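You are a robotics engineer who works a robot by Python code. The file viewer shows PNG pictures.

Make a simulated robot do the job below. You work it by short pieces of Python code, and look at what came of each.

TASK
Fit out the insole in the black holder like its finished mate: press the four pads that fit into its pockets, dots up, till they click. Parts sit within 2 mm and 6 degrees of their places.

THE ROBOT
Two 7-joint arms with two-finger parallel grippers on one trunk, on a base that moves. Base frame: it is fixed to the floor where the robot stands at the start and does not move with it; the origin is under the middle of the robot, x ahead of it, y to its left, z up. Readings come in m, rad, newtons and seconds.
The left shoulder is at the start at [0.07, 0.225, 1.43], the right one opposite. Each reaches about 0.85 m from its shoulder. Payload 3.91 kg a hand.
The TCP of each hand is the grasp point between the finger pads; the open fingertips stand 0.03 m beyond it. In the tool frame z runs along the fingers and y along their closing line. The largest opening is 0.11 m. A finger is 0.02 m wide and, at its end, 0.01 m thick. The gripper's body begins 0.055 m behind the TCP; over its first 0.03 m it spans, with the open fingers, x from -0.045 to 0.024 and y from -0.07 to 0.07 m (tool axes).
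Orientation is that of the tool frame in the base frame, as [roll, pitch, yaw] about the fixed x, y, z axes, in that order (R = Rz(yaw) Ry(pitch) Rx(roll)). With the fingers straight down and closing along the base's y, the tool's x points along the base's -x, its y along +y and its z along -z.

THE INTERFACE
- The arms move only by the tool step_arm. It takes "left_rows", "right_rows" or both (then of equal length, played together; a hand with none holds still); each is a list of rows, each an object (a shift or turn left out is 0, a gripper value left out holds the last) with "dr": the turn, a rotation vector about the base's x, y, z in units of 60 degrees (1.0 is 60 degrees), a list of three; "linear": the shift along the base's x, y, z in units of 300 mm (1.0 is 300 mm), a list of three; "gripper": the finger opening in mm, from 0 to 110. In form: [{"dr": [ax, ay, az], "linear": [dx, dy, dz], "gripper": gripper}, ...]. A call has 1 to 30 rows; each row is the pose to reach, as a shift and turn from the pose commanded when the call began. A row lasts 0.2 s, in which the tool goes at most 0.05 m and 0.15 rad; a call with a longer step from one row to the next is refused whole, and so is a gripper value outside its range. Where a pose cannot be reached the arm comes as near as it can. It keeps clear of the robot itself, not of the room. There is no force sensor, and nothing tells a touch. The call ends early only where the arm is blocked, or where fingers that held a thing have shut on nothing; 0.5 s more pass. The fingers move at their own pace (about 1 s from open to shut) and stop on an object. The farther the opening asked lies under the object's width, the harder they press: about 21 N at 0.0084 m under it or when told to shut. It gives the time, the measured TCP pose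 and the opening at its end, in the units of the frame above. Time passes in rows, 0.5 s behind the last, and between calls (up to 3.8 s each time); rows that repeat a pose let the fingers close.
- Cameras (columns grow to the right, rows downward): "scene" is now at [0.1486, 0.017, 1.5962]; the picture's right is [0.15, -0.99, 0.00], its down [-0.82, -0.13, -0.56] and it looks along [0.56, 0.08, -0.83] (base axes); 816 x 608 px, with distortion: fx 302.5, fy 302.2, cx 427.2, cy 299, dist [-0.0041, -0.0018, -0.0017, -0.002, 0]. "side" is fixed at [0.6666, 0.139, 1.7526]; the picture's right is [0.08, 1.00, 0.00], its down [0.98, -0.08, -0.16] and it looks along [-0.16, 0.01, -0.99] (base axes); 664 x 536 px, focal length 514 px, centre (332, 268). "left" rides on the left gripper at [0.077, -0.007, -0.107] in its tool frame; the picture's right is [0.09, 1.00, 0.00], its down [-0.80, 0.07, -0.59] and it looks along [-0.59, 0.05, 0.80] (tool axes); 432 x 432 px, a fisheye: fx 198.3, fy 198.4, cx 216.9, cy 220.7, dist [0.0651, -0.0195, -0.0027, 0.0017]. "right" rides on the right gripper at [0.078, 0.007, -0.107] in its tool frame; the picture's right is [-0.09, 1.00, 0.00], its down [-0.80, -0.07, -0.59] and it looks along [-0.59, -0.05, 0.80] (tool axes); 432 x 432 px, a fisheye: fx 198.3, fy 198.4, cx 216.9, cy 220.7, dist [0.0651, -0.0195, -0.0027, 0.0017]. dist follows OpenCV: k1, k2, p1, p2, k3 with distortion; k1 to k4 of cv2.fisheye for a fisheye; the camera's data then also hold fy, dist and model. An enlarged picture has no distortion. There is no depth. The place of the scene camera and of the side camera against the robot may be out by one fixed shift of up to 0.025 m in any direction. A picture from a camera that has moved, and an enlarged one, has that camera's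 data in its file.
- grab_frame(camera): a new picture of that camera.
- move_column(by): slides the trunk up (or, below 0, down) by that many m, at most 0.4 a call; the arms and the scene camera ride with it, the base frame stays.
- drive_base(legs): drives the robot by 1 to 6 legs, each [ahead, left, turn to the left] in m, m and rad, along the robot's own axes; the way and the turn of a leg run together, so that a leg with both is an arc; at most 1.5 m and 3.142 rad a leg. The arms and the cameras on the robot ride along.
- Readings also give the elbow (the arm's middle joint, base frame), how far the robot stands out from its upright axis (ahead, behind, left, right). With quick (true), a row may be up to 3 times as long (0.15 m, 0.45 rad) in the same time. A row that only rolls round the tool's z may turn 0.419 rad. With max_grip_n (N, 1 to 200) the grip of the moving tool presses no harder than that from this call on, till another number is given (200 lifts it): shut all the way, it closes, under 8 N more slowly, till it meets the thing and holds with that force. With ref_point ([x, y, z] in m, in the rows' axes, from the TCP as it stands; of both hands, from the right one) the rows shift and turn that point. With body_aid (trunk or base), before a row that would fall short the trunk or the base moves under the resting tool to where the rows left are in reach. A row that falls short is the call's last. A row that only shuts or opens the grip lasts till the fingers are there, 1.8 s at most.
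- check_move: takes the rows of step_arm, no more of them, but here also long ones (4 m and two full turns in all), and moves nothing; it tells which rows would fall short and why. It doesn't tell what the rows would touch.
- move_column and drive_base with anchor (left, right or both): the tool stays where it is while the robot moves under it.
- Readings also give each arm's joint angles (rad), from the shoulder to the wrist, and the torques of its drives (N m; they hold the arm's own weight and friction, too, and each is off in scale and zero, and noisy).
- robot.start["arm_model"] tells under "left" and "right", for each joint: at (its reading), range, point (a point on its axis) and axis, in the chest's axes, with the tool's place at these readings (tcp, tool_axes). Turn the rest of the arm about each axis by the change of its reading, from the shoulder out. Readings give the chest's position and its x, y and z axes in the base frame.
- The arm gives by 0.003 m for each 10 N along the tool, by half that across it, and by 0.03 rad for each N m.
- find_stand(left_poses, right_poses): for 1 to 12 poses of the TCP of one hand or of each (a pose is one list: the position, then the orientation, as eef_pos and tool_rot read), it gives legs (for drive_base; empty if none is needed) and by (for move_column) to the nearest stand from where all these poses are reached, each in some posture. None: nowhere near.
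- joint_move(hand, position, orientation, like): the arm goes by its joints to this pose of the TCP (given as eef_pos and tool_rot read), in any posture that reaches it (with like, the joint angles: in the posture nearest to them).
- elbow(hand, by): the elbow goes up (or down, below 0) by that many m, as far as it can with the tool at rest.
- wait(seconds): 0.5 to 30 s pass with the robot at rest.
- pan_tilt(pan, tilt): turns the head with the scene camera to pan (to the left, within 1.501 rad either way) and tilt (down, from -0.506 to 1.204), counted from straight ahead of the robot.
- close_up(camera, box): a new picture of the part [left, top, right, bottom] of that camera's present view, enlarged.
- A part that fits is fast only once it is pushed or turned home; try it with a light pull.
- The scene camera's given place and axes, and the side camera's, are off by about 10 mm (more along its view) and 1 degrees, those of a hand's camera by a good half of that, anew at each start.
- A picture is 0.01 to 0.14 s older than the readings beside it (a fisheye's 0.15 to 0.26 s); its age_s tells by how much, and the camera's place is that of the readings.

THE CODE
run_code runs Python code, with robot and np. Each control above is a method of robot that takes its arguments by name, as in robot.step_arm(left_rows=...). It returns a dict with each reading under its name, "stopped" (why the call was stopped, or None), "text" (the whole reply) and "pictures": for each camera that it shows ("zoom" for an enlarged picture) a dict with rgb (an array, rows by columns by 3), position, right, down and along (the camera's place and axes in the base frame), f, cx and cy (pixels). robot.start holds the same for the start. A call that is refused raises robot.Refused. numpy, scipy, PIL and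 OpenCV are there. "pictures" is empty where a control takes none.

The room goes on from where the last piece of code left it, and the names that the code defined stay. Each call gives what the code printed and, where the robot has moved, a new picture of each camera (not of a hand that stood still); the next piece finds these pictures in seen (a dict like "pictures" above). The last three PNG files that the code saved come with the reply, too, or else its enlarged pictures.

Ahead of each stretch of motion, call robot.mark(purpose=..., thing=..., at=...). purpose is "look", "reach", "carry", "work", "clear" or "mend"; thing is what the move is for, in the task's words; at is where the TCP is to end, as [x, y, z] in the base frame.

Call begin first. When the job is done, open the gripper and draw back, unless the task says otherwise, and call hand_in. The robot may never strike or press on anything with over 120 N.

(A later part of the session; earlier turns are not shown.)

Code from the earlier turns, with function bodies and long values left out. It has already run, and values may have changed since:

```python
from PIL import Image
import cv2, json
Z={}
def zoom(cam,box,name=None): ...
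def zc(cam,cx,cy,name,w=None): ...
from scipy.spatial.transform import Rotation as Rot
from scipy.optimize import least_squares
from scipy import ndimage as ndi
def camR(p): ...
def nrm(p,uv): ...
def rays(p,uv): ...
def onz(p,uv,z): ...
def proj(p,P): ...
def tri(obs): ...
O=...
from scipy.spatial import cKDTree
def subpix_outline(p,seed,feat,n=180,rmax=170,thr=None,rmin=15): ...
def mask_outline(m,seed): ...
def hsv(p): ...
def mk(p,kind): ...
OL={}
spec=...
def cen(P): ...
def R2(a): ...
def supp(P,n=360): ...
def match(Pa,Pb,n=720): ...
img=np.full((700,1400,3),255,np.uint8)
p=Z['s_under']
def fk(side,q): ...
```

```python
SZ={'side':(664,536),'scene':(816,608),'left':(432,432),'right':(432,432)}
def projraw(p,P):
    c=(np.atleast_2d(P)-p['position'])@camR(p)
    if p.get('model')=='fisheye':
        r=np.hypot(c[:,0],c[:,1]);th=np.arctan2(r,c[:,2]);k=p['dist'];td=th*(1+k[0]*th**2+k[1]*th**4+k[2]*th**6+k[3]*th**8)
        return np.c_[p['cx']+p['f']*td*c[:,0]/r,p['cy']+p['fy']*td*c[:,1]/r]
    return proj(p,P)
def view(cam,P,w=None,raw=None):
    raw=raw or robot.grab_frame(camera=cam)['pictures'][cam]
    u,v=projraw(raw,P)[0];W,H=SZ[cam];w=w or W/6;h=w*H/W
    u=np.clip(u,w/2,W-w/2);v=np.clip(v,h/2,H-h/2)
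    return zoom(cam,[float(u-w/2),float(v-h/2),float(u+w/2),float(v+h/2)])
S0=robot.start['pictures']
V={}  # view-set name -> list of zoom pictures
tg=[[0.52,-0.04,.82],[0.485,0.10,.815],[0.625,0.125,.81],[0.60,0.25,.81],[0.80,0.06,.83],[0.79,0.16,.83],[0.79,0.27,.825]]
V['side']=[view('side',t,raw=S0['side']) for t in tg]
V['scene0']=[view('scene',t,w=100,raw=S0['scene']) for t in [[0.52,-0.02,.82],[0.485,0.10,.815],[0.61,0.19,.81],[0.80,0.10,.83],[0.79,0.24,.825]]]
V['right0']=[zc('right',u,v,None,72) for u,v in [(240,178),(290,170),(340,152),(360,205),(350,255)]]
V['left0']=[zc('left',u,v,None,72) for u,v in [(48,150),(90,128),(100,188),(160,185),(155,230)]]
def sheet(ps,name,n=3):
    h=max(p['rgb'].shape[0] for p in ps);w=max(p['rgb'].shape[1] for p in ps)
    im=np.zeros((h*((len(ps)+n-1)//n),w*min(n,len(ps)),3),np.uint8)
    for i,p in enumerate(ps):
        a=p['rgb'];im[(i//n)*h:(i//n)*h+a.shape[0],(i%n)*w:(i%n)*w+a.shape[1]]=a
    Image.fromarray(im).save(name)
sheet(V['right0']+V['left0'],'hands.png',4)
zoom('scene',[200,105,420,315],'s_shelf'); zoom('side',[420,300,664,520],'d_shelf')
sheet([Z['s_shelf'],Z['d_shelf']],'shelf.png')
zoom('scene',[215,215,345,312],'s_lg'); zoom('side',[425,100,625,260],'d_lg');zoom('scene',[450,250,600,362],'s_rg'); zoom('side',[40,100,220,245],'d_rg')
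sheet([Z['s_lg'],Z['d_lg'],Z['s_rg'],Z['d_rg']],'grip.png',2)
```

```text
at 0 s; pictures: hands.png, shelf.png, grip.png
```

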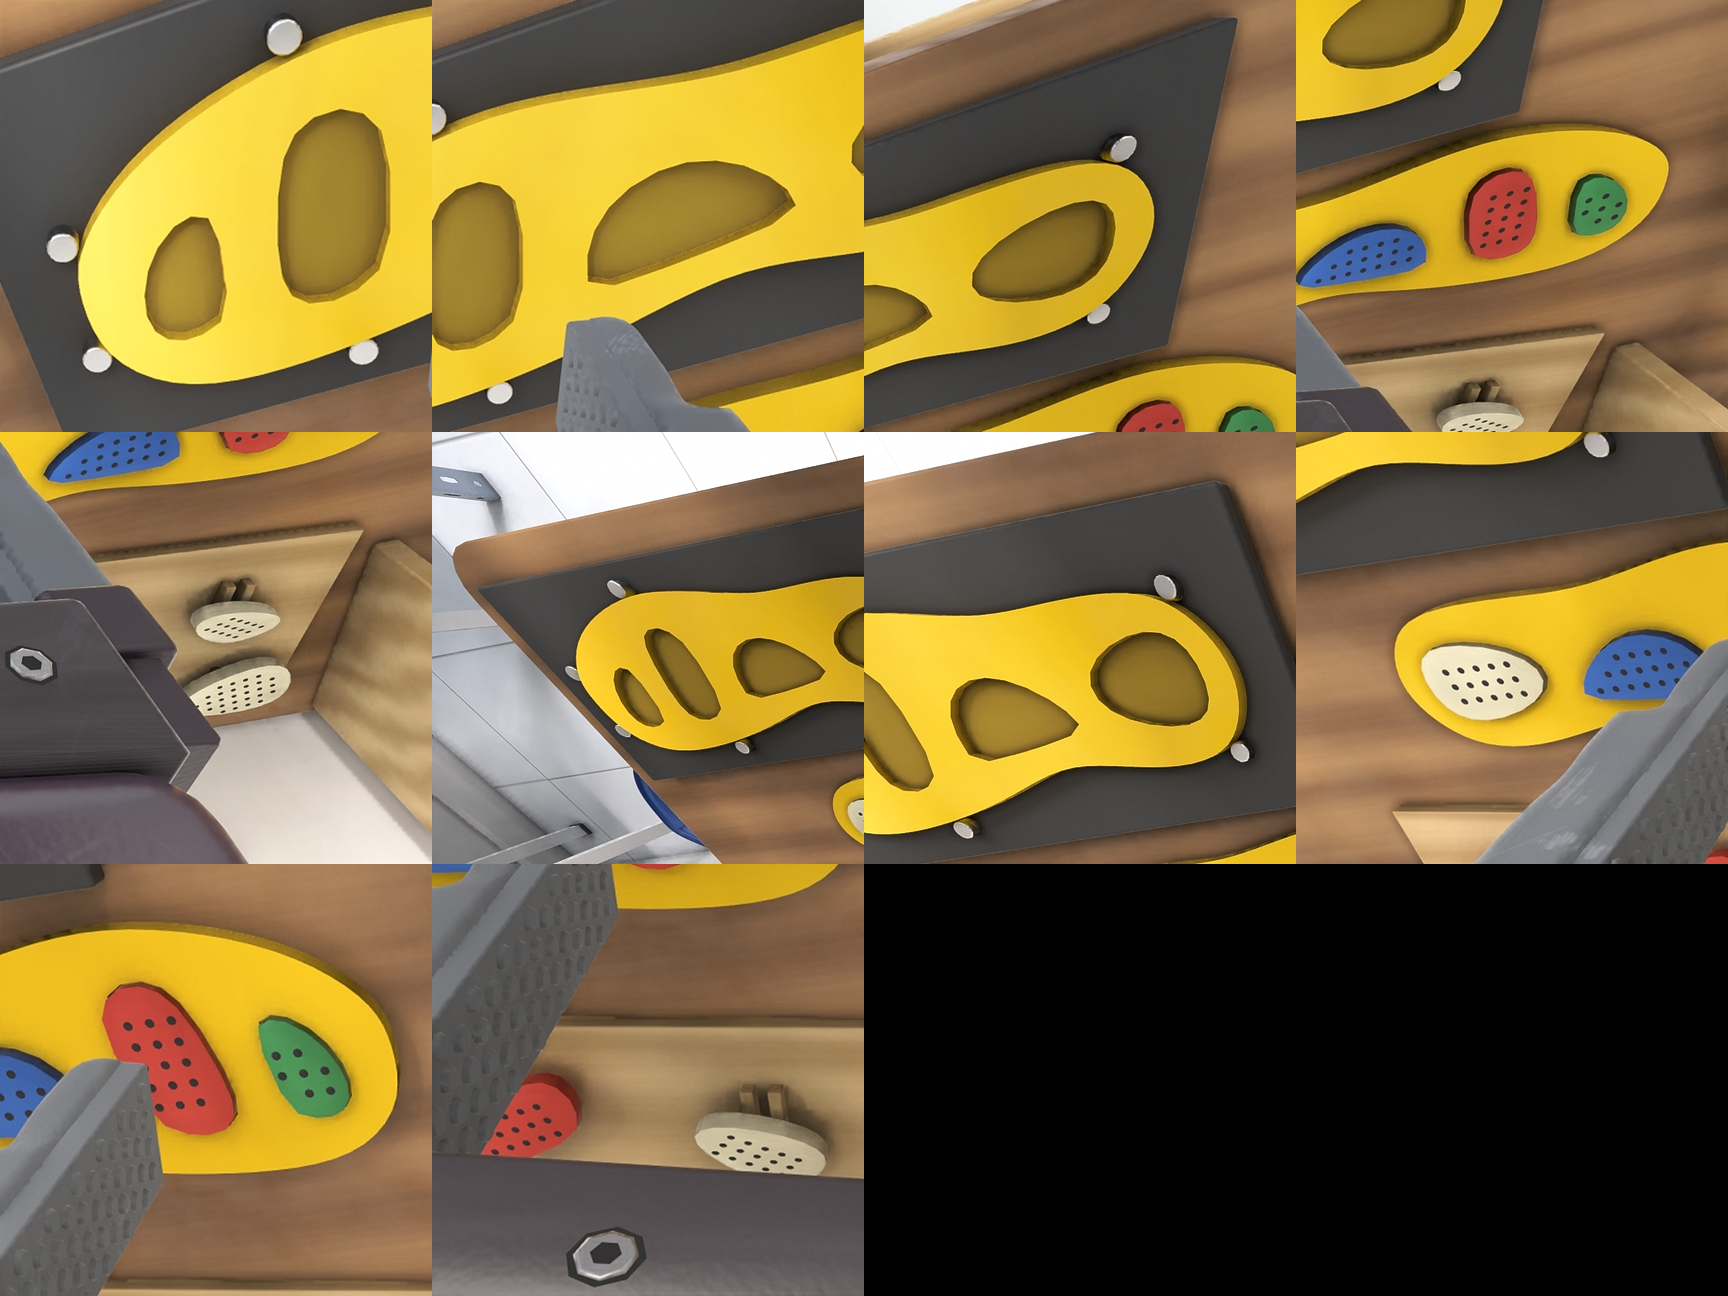

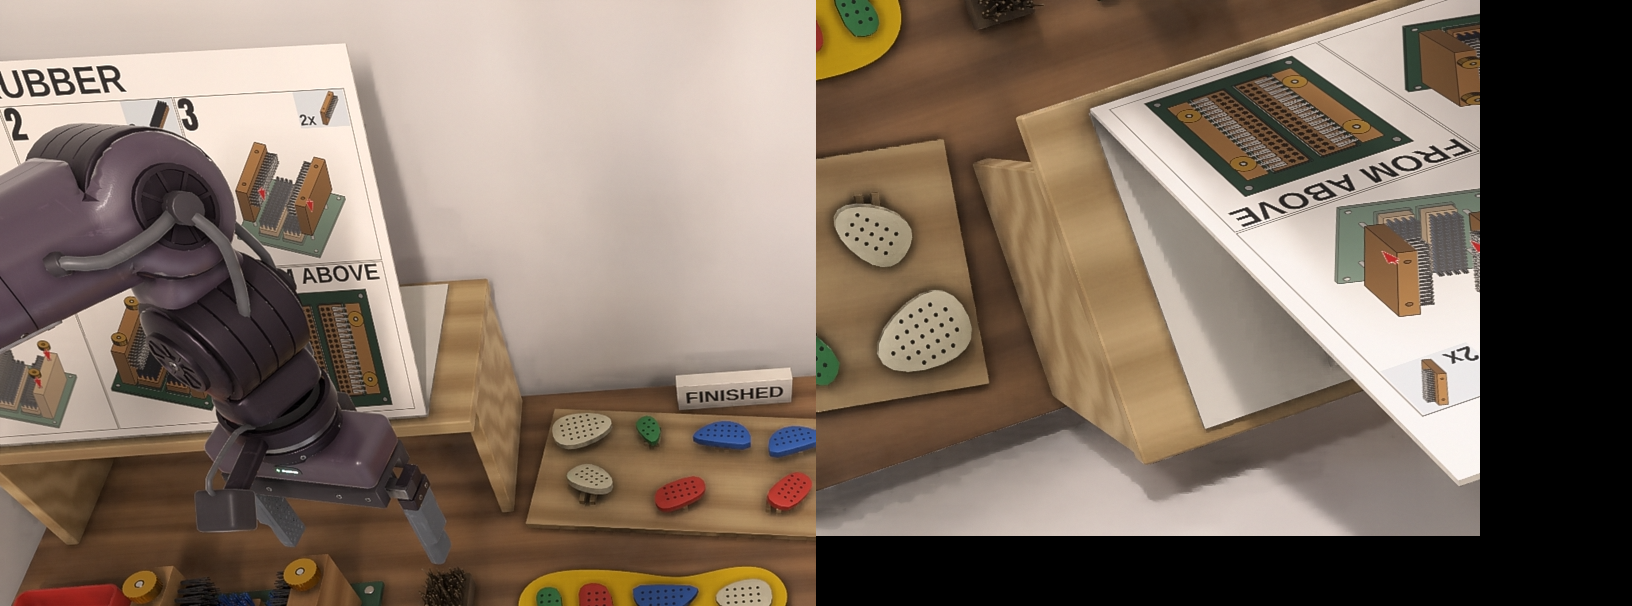

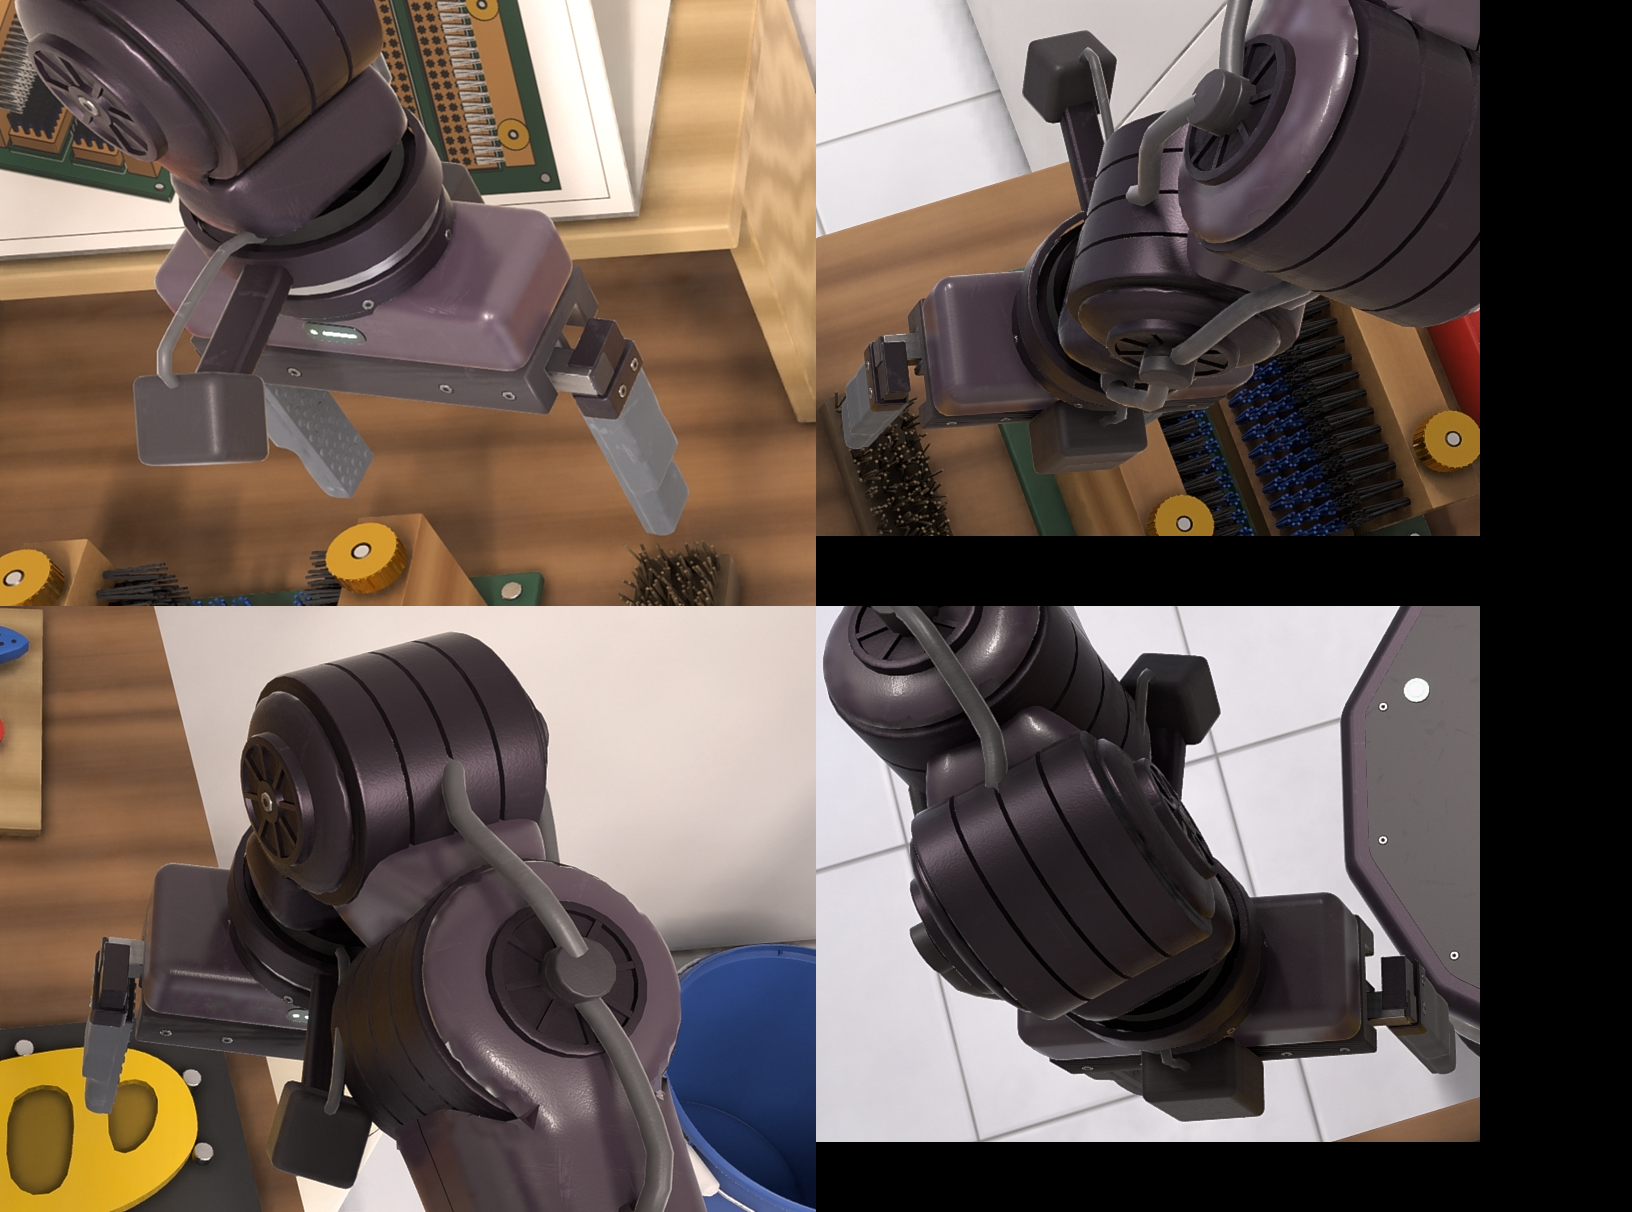

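```python
def det_dots(p,dist=None,rad=0.0016):
    """dark round dots -> subpixel centres"""
    im=p['rgb'].astype(np.float32); Vv=cv2.GaussianBlur(im.max(2),(0,0),0.6)
    rp=rad*p['f']/dist
    k=int(rp*3.4)|1; k=max(k,9)
    bg=cv2.morphologyEx(Vv,cv2.MORPH_CLOSE,cv2.getStructuringElement(cv2.MORPH_ELLIPSE,(k,k)))
    d=(bg-Vv)/(bg+8)
    lab,n=ndi.label(d>0.3); out=[]
    for i,s in enumerate(ndi.find_objects(lab)):
        m=lab[s]==i+1;a=m.sum()
        if a<0.2*np.pi*rp**2 or a>2.2*np.pi*rp**2: continue
        y0,y1,x0,x1=s[0].start-2,s[0].stop+2,s[1].start-2,s[1].stop+2
        if y0<0 or x0<0 or y1>d.shape[0] or x1>d.shape[1]: continue
        if bg[s][m].mean()<90 or d[s][m].max()<0.42: continue
        yy,xx=np.nonzero(m);C=np.cov(xx,yy)+np.eye(2)/12;ev=np.linalg.eigvalsh(C)
        if a/(4*np.pi*np.sqrt(ev.prod()))<0.93 or ev[1]/ev[0]>12: continue
        mm=ndi.binary_dilation(lab[y0:y1,x0:x1]==i+1,iterations=1);mx=d[s][m].max()
        w=np.clip(d[y0:y1,x0:x1]/mx,0.25,0.75)-0.25;w=w*mm;yy,xx=np.mgrid[y0:y1,x0:x1]
        out.append([(w*xx).sum()/w.sum(),(w*yy).sum()/w.sum()])
    return np.array(out).reshape(-1,2)
def det_pins(p,dist,rad=0.0047):
    h=hsv(p);rp=rad*p['f']/dist
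    m=(p['rgb'].min(2)>135)&(h[...,1]<70); m=ndi.binary_fill_holes(m); m=ndi.binary_opening(m,iterations=2)
    lab,n=ndi.label(m);out=[]
    for i,s in enumerate(ndi.find_objects(lab)):
        mm=lab[s]==i+1;a=mm.sum()
        if a<0.35*np.pi*rp**2 or a>1.9*np.pi*rp**2: continue
        if s[0].start<2 or s[1].start<2 or s[0].stop>m.shape[0]-2 or s[1].stop>m.shape[1]-2: continue
        yy,xx=np.nonzero(mm);ev=np.linalg.eigvalsh(np.cov(xx,yy)+np.eye(2)/12)
        if a/(4*np.pi*np.sqrt(ev.prod()))<0.98: continue
        out.append([xx.mean()+s[1].start,yy.mean()+s[0].start])
    return np.array(out).reshape(-1,2)
def depth(p,z=0.815):
    h,w=p['rgb'].shape[:2];P=onz(p,[w/2,h/2],z)[0];return (P-p['position'])@p['along']
def draw(p,pts,col=(0,255,255),r=2):
    im=p['rgb'].copy()
    for u,v in pts:
        if abs(u)<5000 and abs(v)<5000: cv2.circle(im,(int(round(u*16)),int(round(v*16))),int(r*16),col,-1,cv2.LINE_AA,4)
    return {**p,'rgb':im}
for k,ps in V.items():
    for p in ps:
        p['dots']=det_dots(p,depth(p));p['pins']=det_pins(p,depth(p));print(k,len(p['dots']),len(p['pins']))
sheet([draw(p,np.r_[p['dots'],p['pins']]) for p in V['side']],'a.png',3)
sheet([draw(p,np.r_[p['dots'],p['pins']]) for p in V['scene0']],'b.png',2)
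sheet([draw(p,np.r_[p['dots'],p['pins']],r=1.5) for p in V['right0']+V['left0']],'c.png',4)
```

```text
side 0 4
side 0 2
side 34 0
side 38 0
side 47 0
side 46 0
side 54 0
scene0 8 4
scene0 6 4
scene0 62 1
scene0 72 0
scene0 83 0
right0 0 4
right0 0 1
right0 1 1
right0 3 0
right0 3 0
left0 0 0
left0 0 3
left0 30 1
left0 25 0
left0 16 0
at 0 s; pictures: a.png, b.png, c.png
```

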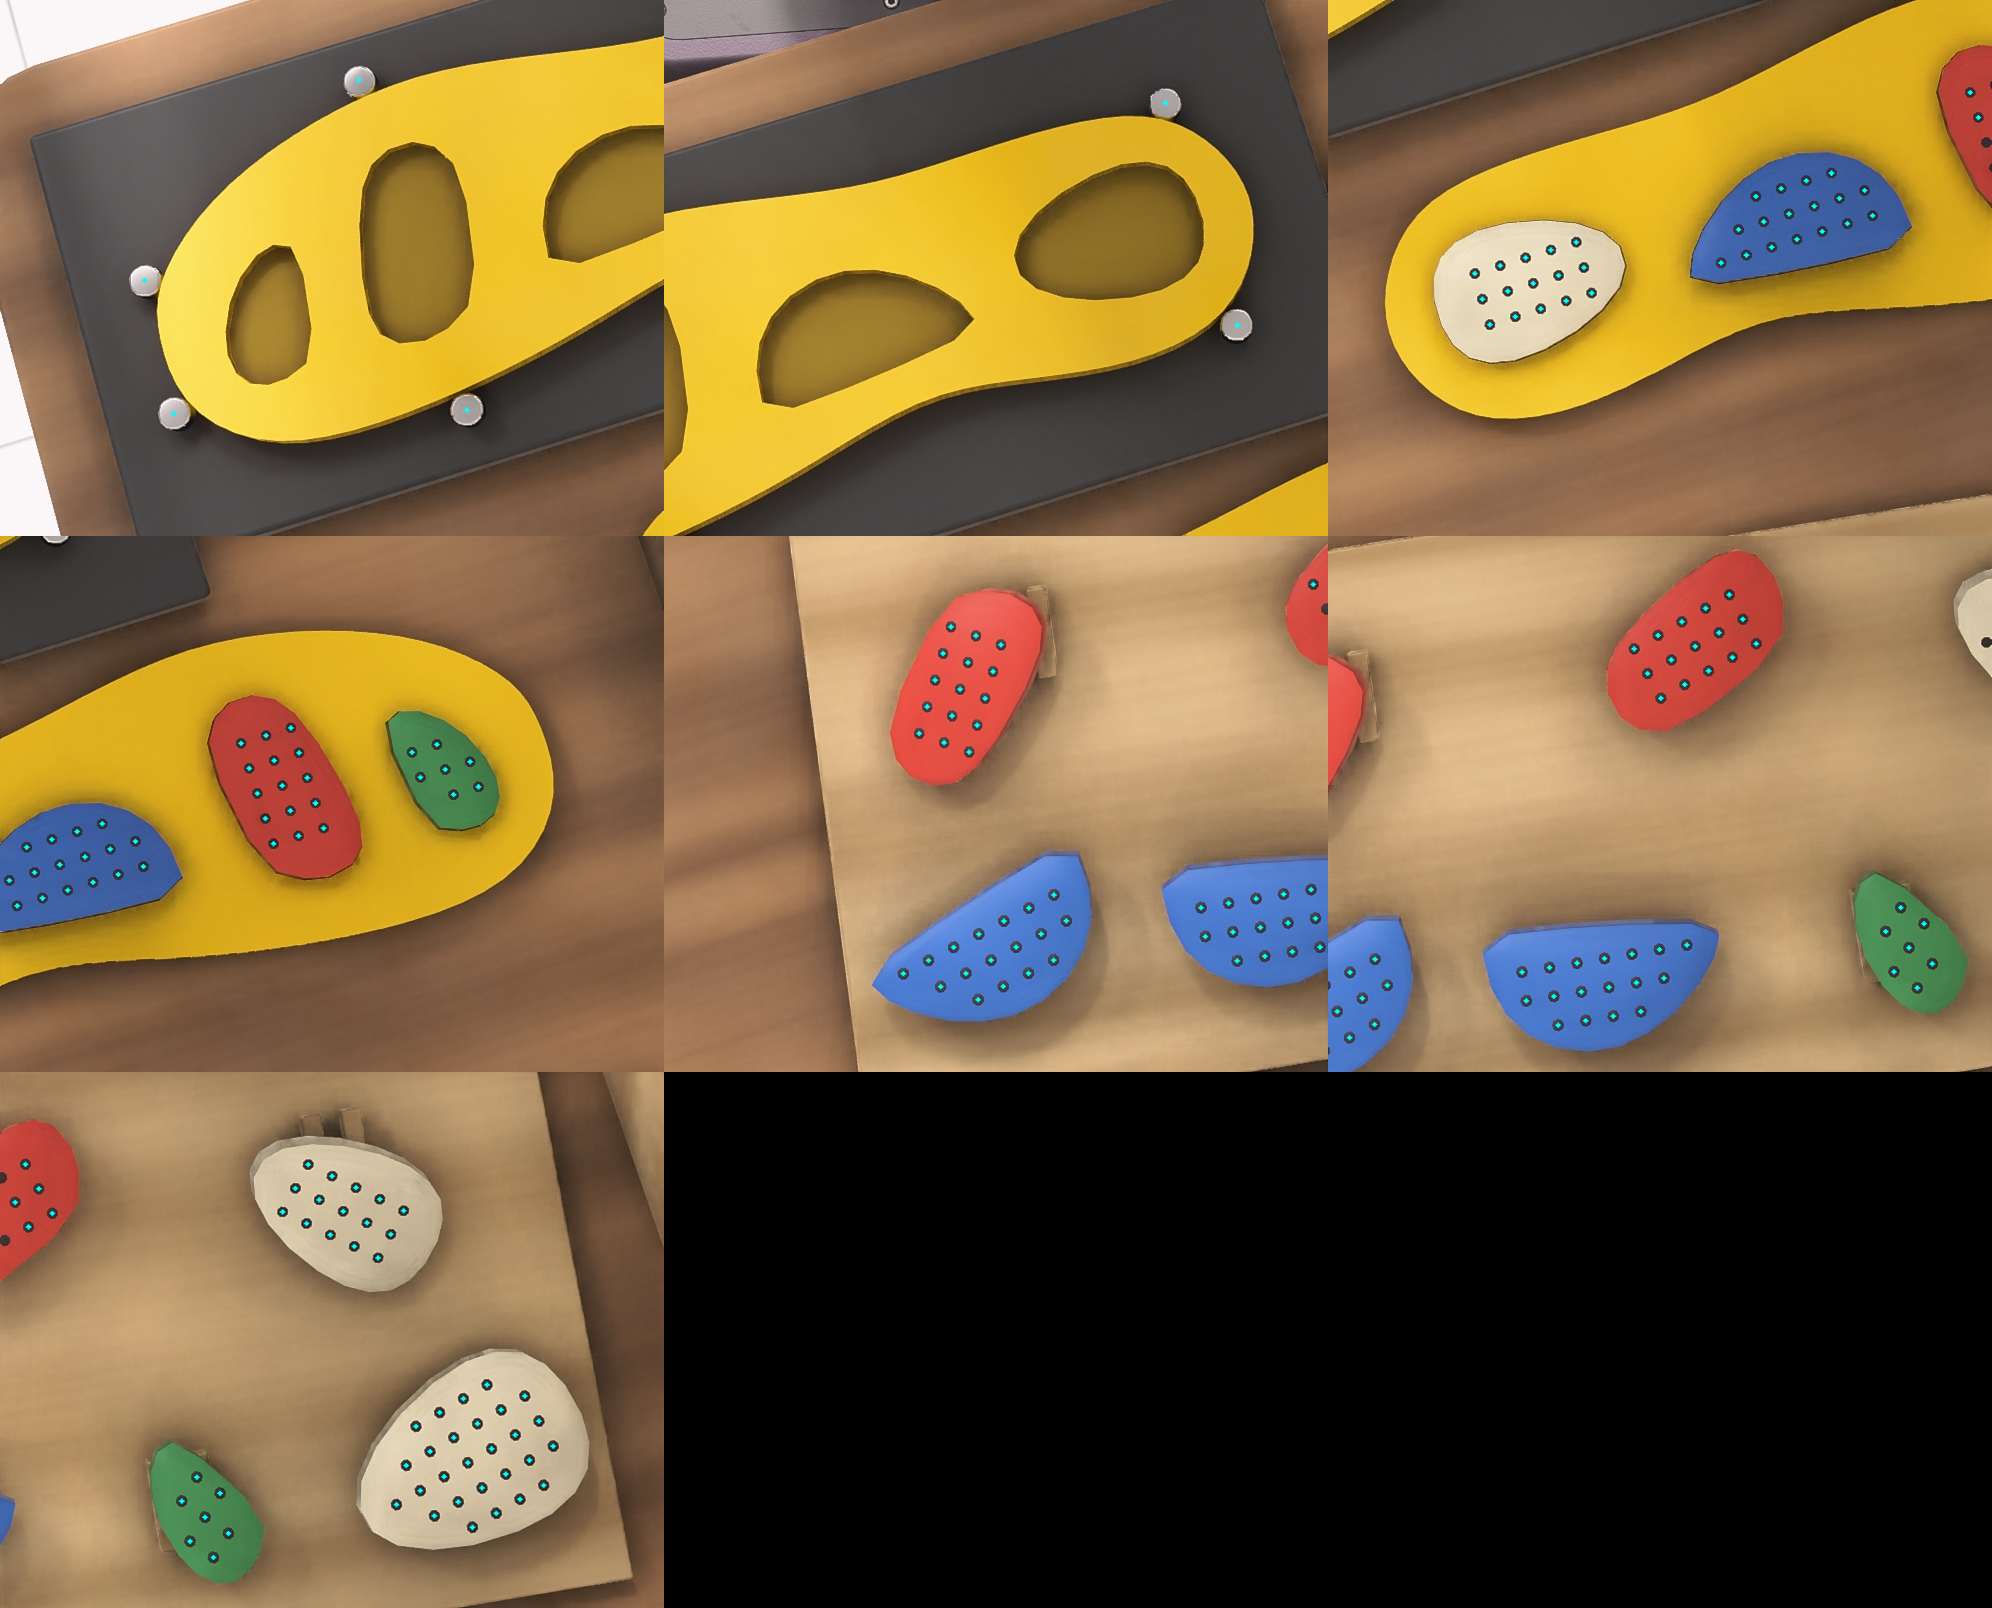

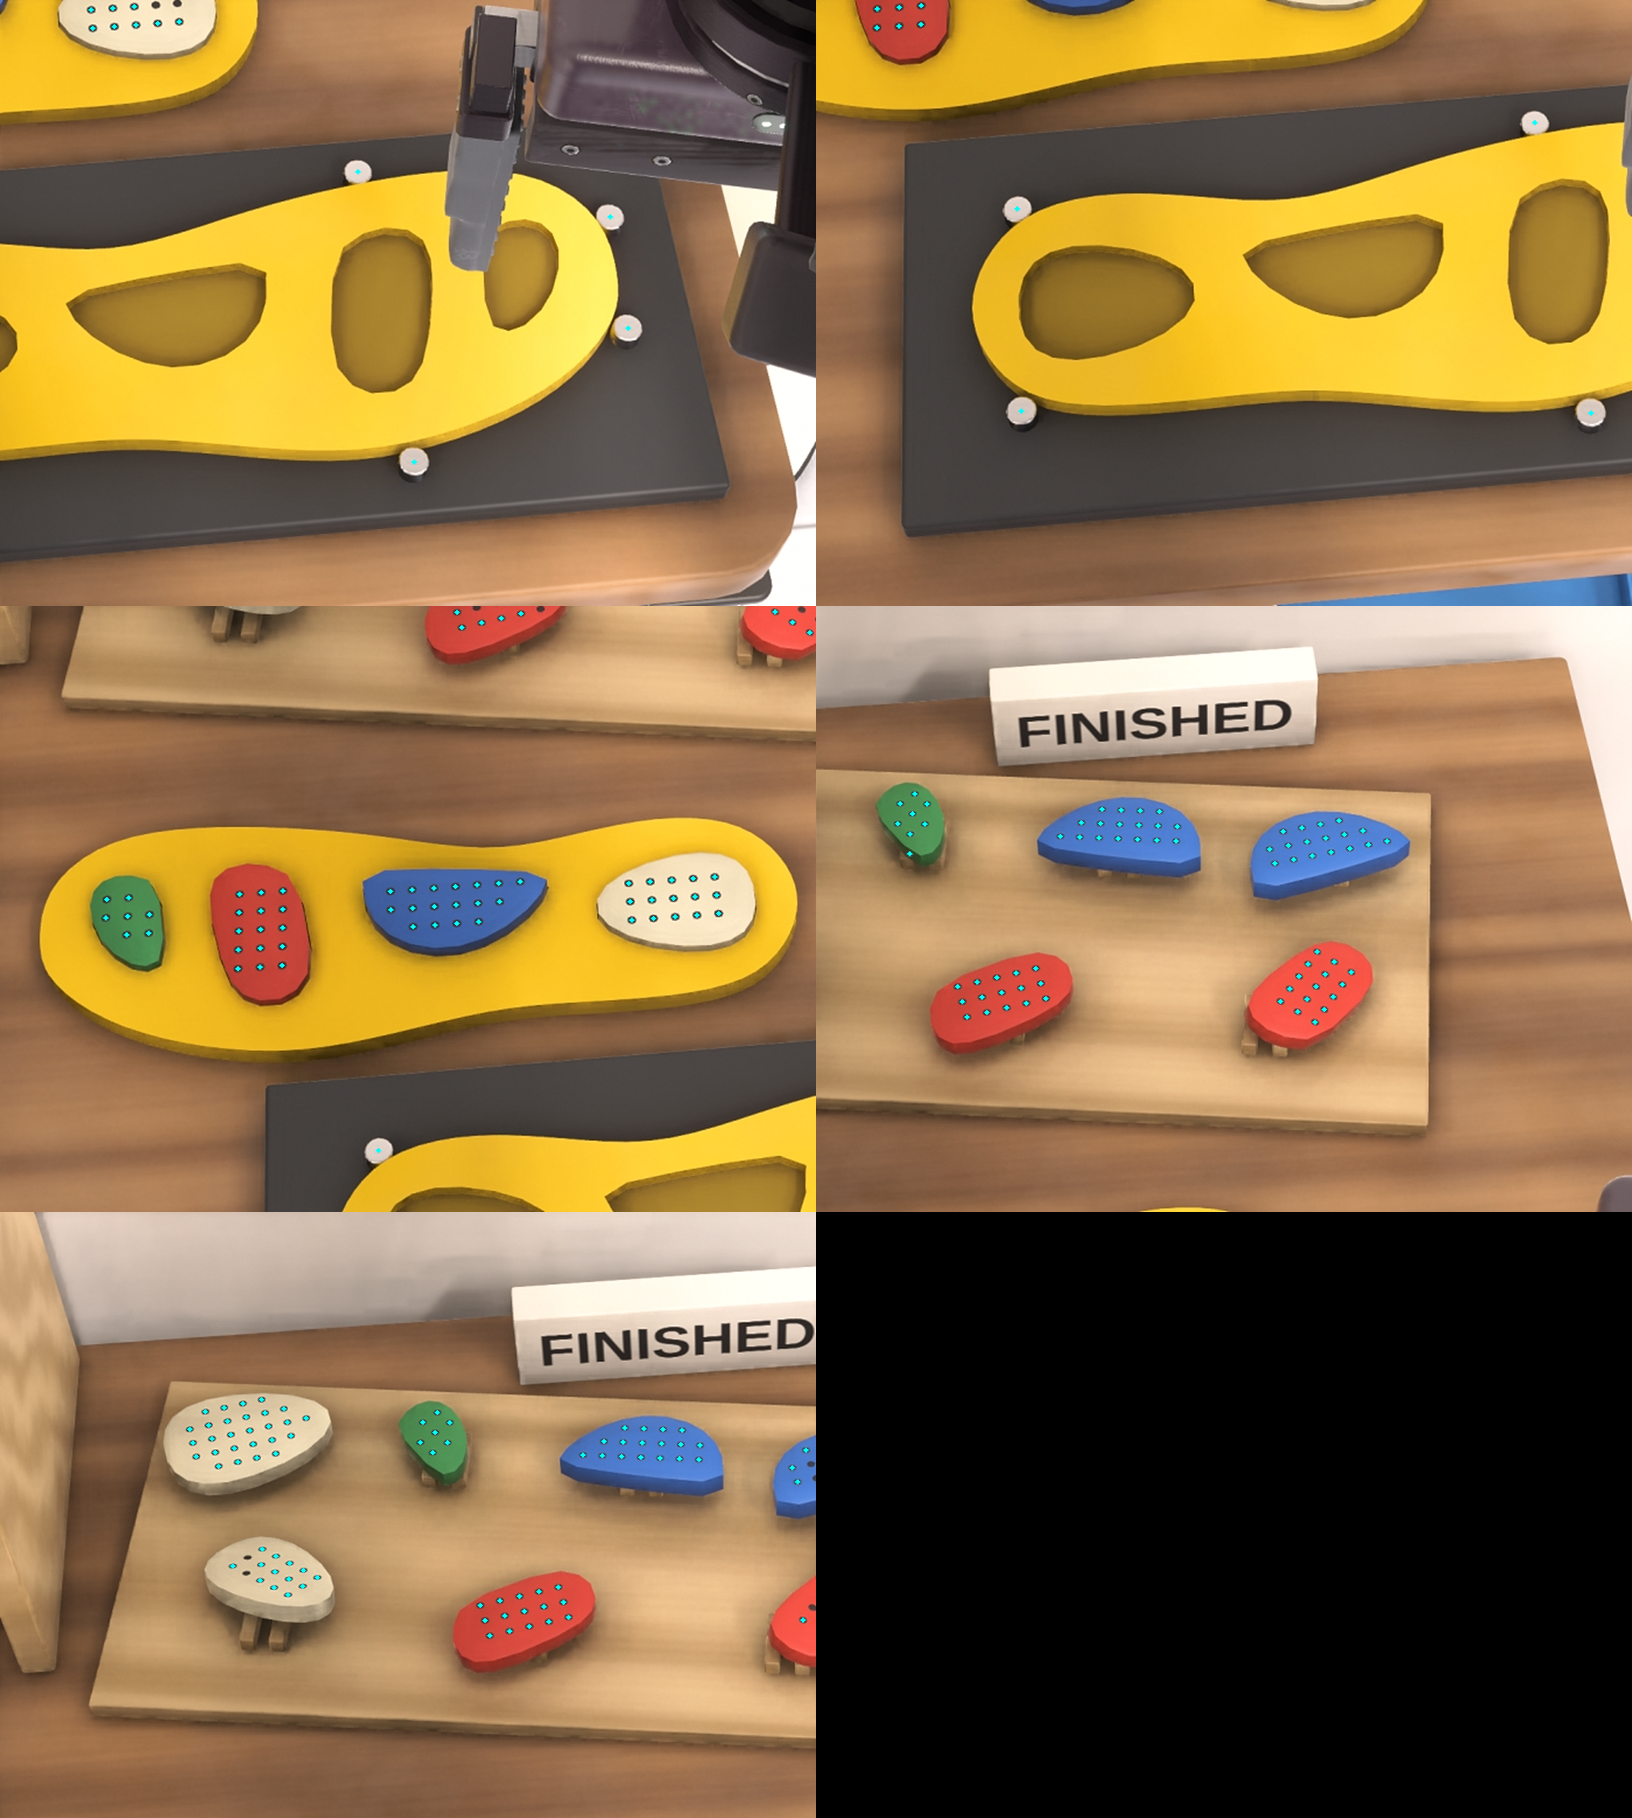

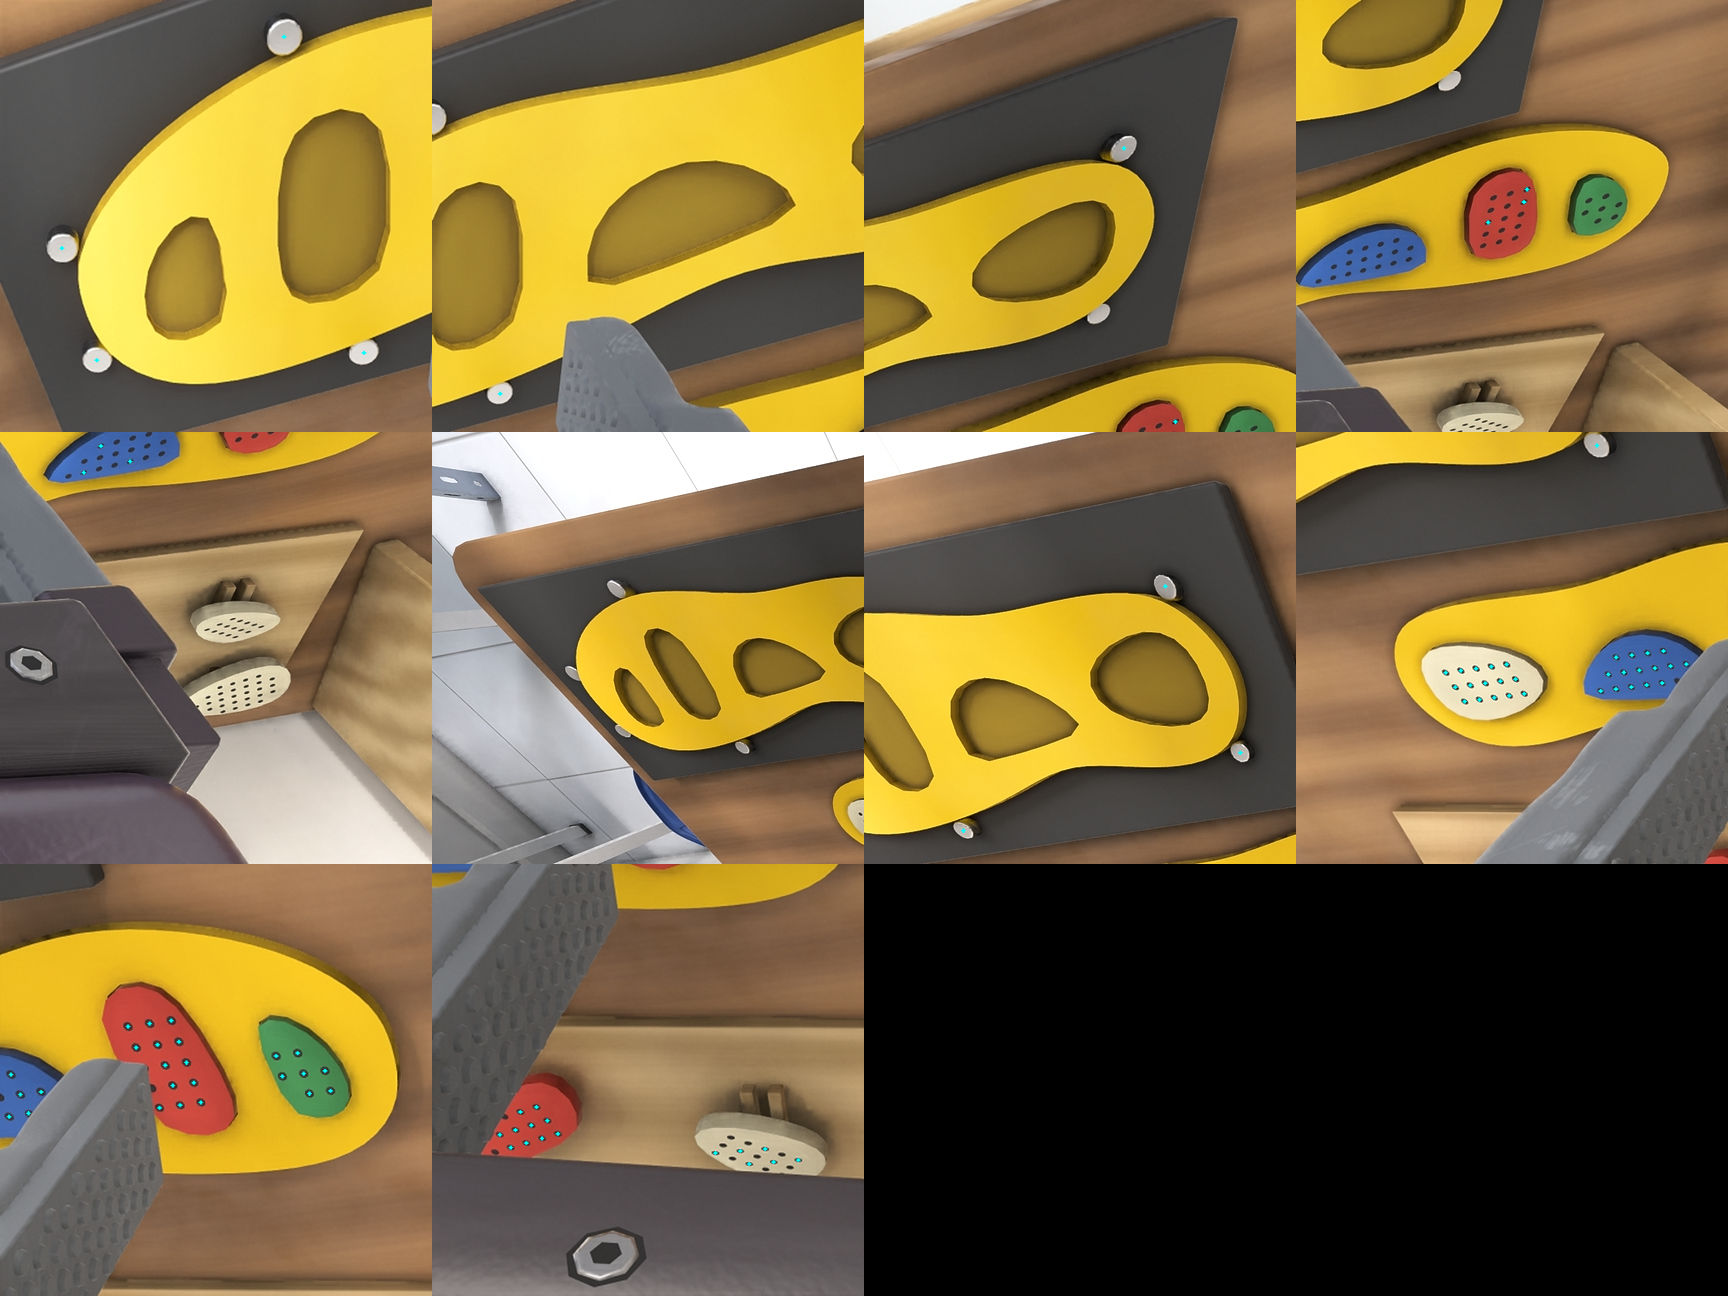

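```python
def nrm(p,uv):
    uv=np.atleast_2d(np.array(uv,float))+0.5; return np.c_[(uv[:,0]-p['cx'])/p['f'],(uv[:,1]-p['cy'])/p.get('fy',p['f'])]
def proj(p,P):
    c=(np.atleast_2d(P)-p['position'])@camR(p); return np.c_[c[:,0]/c[:,2]*p['f']+p['cx'],c[:,1]/c[:,2]*p.get('fy',p['f'])+p['cy']]-0.5
def withpose(p,R,t): return {**p,'position':np.array(t),'right':R[:,0],'down':R[:,1],'along':R[:,2]}
for p in V['right0']+V['left0']:
    d=depth(p)*0.8; p['dots']=det_dots(p,d);p['pins']=det_pins(p,d)
def setof(n): return {'p':'side','s':'scene0','r':'right0','l':'left0'}[n[0]]
man={k:[(setof(n),Z[n],uv) for n,uv in v] for k,v in O.items()}
man['w']+=[('right0',V['right0'][4],(236,627-432)),('left0',V['left0'][4],(761-432,1156-864))]
man['mg']=[('side',V['side'][3],(445,769-536)),('scene0',V['scene0'][2],(127.5,916-606)),('right0',V['right0'][3],(1600-1296,208)),('left0',V['left0'][3],(304,1073.5-864))]
man['mw']=[('side',V['side'][2],(1533-1328,283)),('scene0',V['scene0'][2],(673.5,898-606)),('left0',V['left0'][2],(1485-1296,683-432))]
names=list(V); NOM={k:(camR(V[k][0]),V[k][0]['position'].copy()) for k in names}
def BA(obs,X0,POSE,groups=[],sig=0.5):
    ns=list(POSE); n=len(ns)
    ci=np.array([ns.index(o[0]) for o in obs]);pi=np.array([o[1] for o in obs]);uv=np.array([o[2] for o in obs]);ff=np.array([o[3] for o in obs])
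    x0=np.r_[np.concatenate([np.r_[Rot.from_matrix(POSE[k][0]@NOM[k][0].T).as_rotvec(),POSE[k][1]-NOM[k][1]] for k in ns]),X0.ravel()]
    pr=np.concatenate([[0.017]*3+[0.012]*3 if k[0]=='s' else [0.006]*3+[0.0035]*3 for k in ns])
    def un(x):
        c=x[:6*n].reshape(n,6);return np.array([Rot.from_rotvec(c[i,:3]).as_matrix()@NOM[k][0] for i,k in enumerate(ns)]),np.array([NOM[k][1]+c[i,3:] for i,k in enumerate(ns)]),x[6*n:].reshape(-1,3)
    def f(x):
        R,t,X=un(x);c=np.einsum('ni,nij->nj',X[pi]-t[ci],R[ci]);r=(c[:,:2]/c[:,2:]-uv)*ff[:,None]/sig
        return np.r_[r.ravel(),x[:6*n]/pr,np.concatenate([(X[g,2]-X[g,2].mean())/s for g,s in groups]) if groups else []]
    s=least_squares(f,x0,loss='soft_l1',f_scale=3,x_scale=0.001,max_nfev=60);R,t,X=un(s.x)
    return X,{k:(R[i],t[i]) for i,k in enumerate(ns)},f(s.x)[:2*len(obs)].reshape(-1,2)*sig,s.x[:6*n].reshape(n,6)
ks=list(man);obs=[(s,i,nrm(p,uv)[0],p['f']) for i,k in enumerate(ks) for s,p,uv in man[k]]
X0=np.array([tri([(p,uv) for s,p,uv in man[k]])[0] for k in ks])
X,POSE,r,c=BA(obs,X0,NOM,[(np.arange(6),0.0002),(np.arange(6,10),0.0005)],sig=0.7)
print(dict(zip(ks,X)),np.abs(r).max(),r.std(),c,sep='\n')
```

```text
{'pinA': array([0.4214, 0.1685, 0.8146]), 'pinB': array([0.4937, 0.1857, 0.8146]), 'pinC': array([ 0.4479, -0.0184,  0.8146]), 'pinD': array([0.553 , 0.0107, 0.8147]), 'pinE': array([ 0.5063, -0.0867,  0.8146]), 'pinF': array([ 0.5479, -0.0787,  0.8146]), 'w': array([0.7393, 0.2935, 0.8201]), 'g': array([0.8224, 0.2447, 0.8205]), 'r1': array([0.7333, 0.1896, 0.8203]), 'r2': array([0.7553, 0.0666, 0.8197]), 'mg': array([0.5763, 0.2994, 0.8094]), 'mw': array([0.6128, 0.0999, 0.8097])}
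3.4113478273688767
0.6810105524421506
[[ 0.0026  0.0152  0.0101  0.0003  0.0119  0.0016]
 [ 0.0055  0.0001 -0.0069 -0.0132  0.0076 -0.0076]
 [ 0.0052  0.0053 -0.0022 -0.0011 -0.0007  0.0011]
 [-0.0036  0.003   0.004   0.0022 -0.0009 -0.0006]]
at 0 s; pictures: none, as the robot has not moved
```

```python
def cp(k,p): return withpose(p,*POSE[k])
pts=[x for x in X[:6]];lab=['pin']*6
CEN={'w':(.739,.2935),'g':(.822,.245),'r1':(.733,.19),'r2':(.755,.067),'b2':(.83,.07),'b1':(.827,.153),'W':(.815,.325),'mg':(.576,.30),'mr':(.585,.245),'mb':(.595,.185),'mw':(.613,.10)}
for p in V['side']:
    q=cp('side',p)
    for uv in p['dots']:
        P=onz(q,uv,0.8201)[0]
        if P[0]<0.68: P=onz(q,uv,0.8095)[0]
        if min(np.linalg.norm(np.array(pts)-P,axis=1))>0.002:
            pts.append(P);lab.append(min(CEN,key=lambda k:np.linalg.norm(P[:2]-CEN[k])))
PT=np.array(pts);LAB=np.array(lab);print({k:(LAB==k).sum() for k in CEN})
def assoc(k,ps,PT,tol=0.002,use=None,pose=None):
    obs=[]
    for p in ps:
        q=withpose(p,*(pose or POSE[k]))
        for key,sel in (('dots',LAB!='pin'),('pins',LAB=='pin')):
            if use is not None: sel=sel&use
            idx=np.nonzero(sel)[0]
            if len(idx)==0: continue
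            for uv in p[key]:
                d=rays(q,uv)[0];w=PT[idx]-q['position'];e=np.linalg.norm(w-np.outer(w@d,d),axis=1);j=e.argmin()
                if e[j]<tol: obs.append((k,idx[j],nrm(p,uv)[0],p['f']*(1 if key=='dots' else 0.5)))
    return obs
obs=sum([assoc(k,V[k],PT,0.0012) for k in V],[]);print(len(obs))
PT,POSE,r,c=BA(obs,PT,POSE,[(np.arange(6),0.0001),(np.nonzero(np.isin(LAB,['w','g','r1','r2','b1','b2','W']))[0],0.001),(np.nonzero(np.char.startswith(LAB,'m'))[0],0.001)],sig=0.25)
print(r.std(),np.abs(r).max(),c)
for k in V: print(k,r[[o[0]==k for o in obs]].std())
for k in ['pin']+list(CEN):
    Q=PT[LAB==k];D=cKDTree(Q).query(Q,2)[0][:,1];print(k,Q.mean(0),np.round((Q[:,2]-Q[:,2].mean())*1000,1),D.mean()*1000)
```

```text
{'w': np.int64(15), 'g': np.int64(7), 'r1': np.int64(15), 'r2': np.int64(15), 'b2': np.int64(17), 'b1': np.int64(17), 'W': np.int64(27), 'mg': np.int64(7), 'mr': np.int64(15), 'mb': np.int64(17), 'mw': np.int64(15)}
460
0.10088727061209354 0.5887676617200291 [[ 0.0036 -0.0013  0.0102 -0.0164  0.0102 -0.0003]
 [ 0.0103  0.0008 -0.0054 -0.0109  0.0032 -0.0118]
 [ 0.0037  0.0034 -0.001  -0.0015  0.0002 -0.    ]
 [-0.003   0.0098  0.0038  0.0039 -0.0013  0.001 ]]
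side 0.04316098711143875
scene0 0.14903605182190519
right0 0.09444152803130208
left0 0.08310839331303409
pin [0.4947 0.0301 0.8146] [-0. -0.  0.  0.  0.  0.] 68.40087376662554
w [0.7377 0.2922 0.8204] [ 0.1  0.1  0.1  0.1  1.6  0.1 -0.6  0.3  1.1 -0.2 -1.1  0.1 -1.6  0.1  0.1] 7.694075139208421
g [0.8209 0.244  0.8205] [ 0.  0.  0. -0.  0. -0. -0.] 8.03646296898952
r1 [0.7318 0.1887 0.8206] [-0.   0.1  0.1  0.   0.   0.   0.  -0.  -0.  -0.  -0.  -0.  -0.1 -0.  -0.1] 8.029852528881223
r2 [0.7539 0.0655 0.8199] [-1.4  0.2  1.6  0.5 -0.8  0.8  0.5 -1.5  0.   0.5  0.5 -0.7  0.5  0.5 -1.6] 7.8868375552076255
b2 [0.8279 0.0719 0.8204] [-0.  0.  0.  0.  0. -0.  0.  0.  0.  0. -0.  0.  0.  0.  0.  0.  0.] 8.059543316560779
b1 [0.8246 0.154  0.8204] [-0. -0. -0.  0. -0. -0.  0. -0. -0.  0. -0.  0.  0. -0. -0. -0. -0.] 8.056337057823441
W [0.8099 0.3243 0.8206] [ 0.1  0.   0.1  0.1  0.   0.   0.   0.   0.  -0.   0.1 -0.  -0.  -0.  -0.   0.  -0.  -0.  -0.  -0.  -0.  -0.1 -0.  -0.  -0.  -0.  -0.1] 8.031584472810625
mg [0.5755 0.2984 0.8099] [ 0. -0.  0. -0.  0.  0. -0.] 8.036716832166121
mr [0.5769 0.2482 0.8099] [ 0.1  0.1  0.   0.1  0.1  0.1  0.   0.   0.  -0.  -0.  -0.3 -0.  -0.   0. ] 8.007158169119453
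mb [0.5972 0.1811 0.8118] [-0.  0. -0. -0. -0. -0. -0. -0.  0.  0. -0. -0.  0. -0.  0.  0.  0.] 8.031147938443317
mw [0.6118 0.0995 0.8099] [ 0.1  0.1  0.   0.1  0.   0.1  0.   0.  -0.1 -0.1 -0.  -0.1 -0.  -0.1 -0.1] 8.032341553364656
at 0 s; pictures: none, as the robot has not moved
```

```python
sideC=POSE['side'][1].copy()
def retri(k):
    idx=np.nonzero(LAB==k)[0];Q=PT[idx];c=Q.mean(0);D=(Q-sideC);best=None
    ds=np.concatenate([rays(cp('scene0',p),p['dots']) for p in V['scene0']]);o=POSE['scene0'][1];tree=cKDTree(ds)
    for dz in np.arange(-0.005,0.0051,0.0005):
        for a in np.arange(-0.4,0.41,0.025):
            for b in np.arange(-0.4,0.41,0.025):
                n=np.array([a,b,1]);Xn=sideC+D*(((c+[0,0,dz]-sideC)@n)/(D@n))[:,None];w=Xn-o;w/=np.linalg.norm(w,axis=1)[:,None]
                e=np.minimum(tree.query(w)[0],0.001).mean()
                if best is None or e<best[0]: best=(e,dz,a,b,Xn)
    PT[idx]=best[4];print(k,np.round(best[:4],5))
for k in ['w','g','r1','r2','b1','b2','W']: retri(k)
obs=sum([assoc(k,V[k],PT,0.0012) for k in V],[]);print(len(obs))
def grp(): return [(np.arange(6),0.0001),(np.nonzero(np.isin(LAB,['mg','mr','mw']))[0],0.0002)]
PT,POSE,r,c=BA(obs,PT,POSE,grp(),sig=0.25)
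print(r.std(),np.abs(r).max(),c)
def plane(Q):
    n=np.linalg.svd(Q-Q.mean(0))[2][2];return n*np.sign(n[2])
for k in ['pin']+list(CEN):
    Q=PT[LAB==k];D=cKDTree(Q).query(Q,2)[0][:,1];n=plane(Q);print(k,Q.mean(0),n,round(np.degrees(np.arccos(n[2])),1),np.round(((Q-Q.mean(0))@n).std()*1000,2),round(D.mean()*1000,3))
```

```text
w [0.0002 0.0005 0.3    0.025 ]
g [ 0.0001 -0.      0.     -0.025 ]
r1 [ 0.0001 -0.     -0.025   0.    ]
r2 [ 0.0001 -0.0015  0.025  -0.225 ]
b1 [0.0001 0.002  0.     0.    ]
b2 [0.0001 0.002  0.     0.    ]
W [ 0. -0.  0.  0.]
553
0.12166978008410043 0.7691536601592341 [[ 0.0034 -0.0043  0.0102 -0.0169  0.0107  0.0033]
 [ 0.0114 -0.0024 -0.0054 -0.0136  0.002  -0.0109]
 [ 0.0046  0.0014 -0.0013 -0.0012 -0.0009 -0.0004]
 [-0.002   0.0063  0.0037  0.0039 -0.0002  0.001 ]]
pin [0.4963 0.0298 0.8129] [-0.      0.0001  1.    ] 0.0 0.01 68.768
w [0.741  0.2939 0.8162] [ 0.9076 -0.4169  0.049 ] 87.2 6.17 27.644
g [0.8242 0.2448 0.82  ] [-0.0018 -0.0026  1.    ] 0.2 0.01 8.076
r1 [0.7346 0.1893 0.8198] [ 0.001  -0.0016  1.    ] 0.1 0.02 8.07
r2 [0.757  0.0652 0.8174] [ 0.0227 -0.2315  0.9726] 13.4 0.07 8.084
b2 [0.8308 0.072  0.8217] [-0.0003 -0.0037  1.    ] 0.2 0.05 8.086
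b1 [0.8275 0.1543 0.822 ] [-0.0003 -0.0016  1.    ] 0.1 0.01 8.079
W [0.813  0.3255 0.8203] [-0.001  -0.0018  1.    ] 0.1 0.02 8.069
mg [0.5775 0.2995 0.8086] [-0.0021 -0.001   1.    ] 0.1 0.01 8.079
mr [0.579  0.249  0.8086] [ 0.001  -0.0017  1.    ] 0.1 0.05 8.052
mb [0.5994 0.1816 0.8106] [-0.0036 -0.0016  1.    ] 0.2 0.02 8.059
mw [0.6141 0.0996 0.8086] [ 0.0027 -0.0004  1.    ] 0.2 0.02 8.071
at 0 s; pictures: none, as the robot has not moved
```

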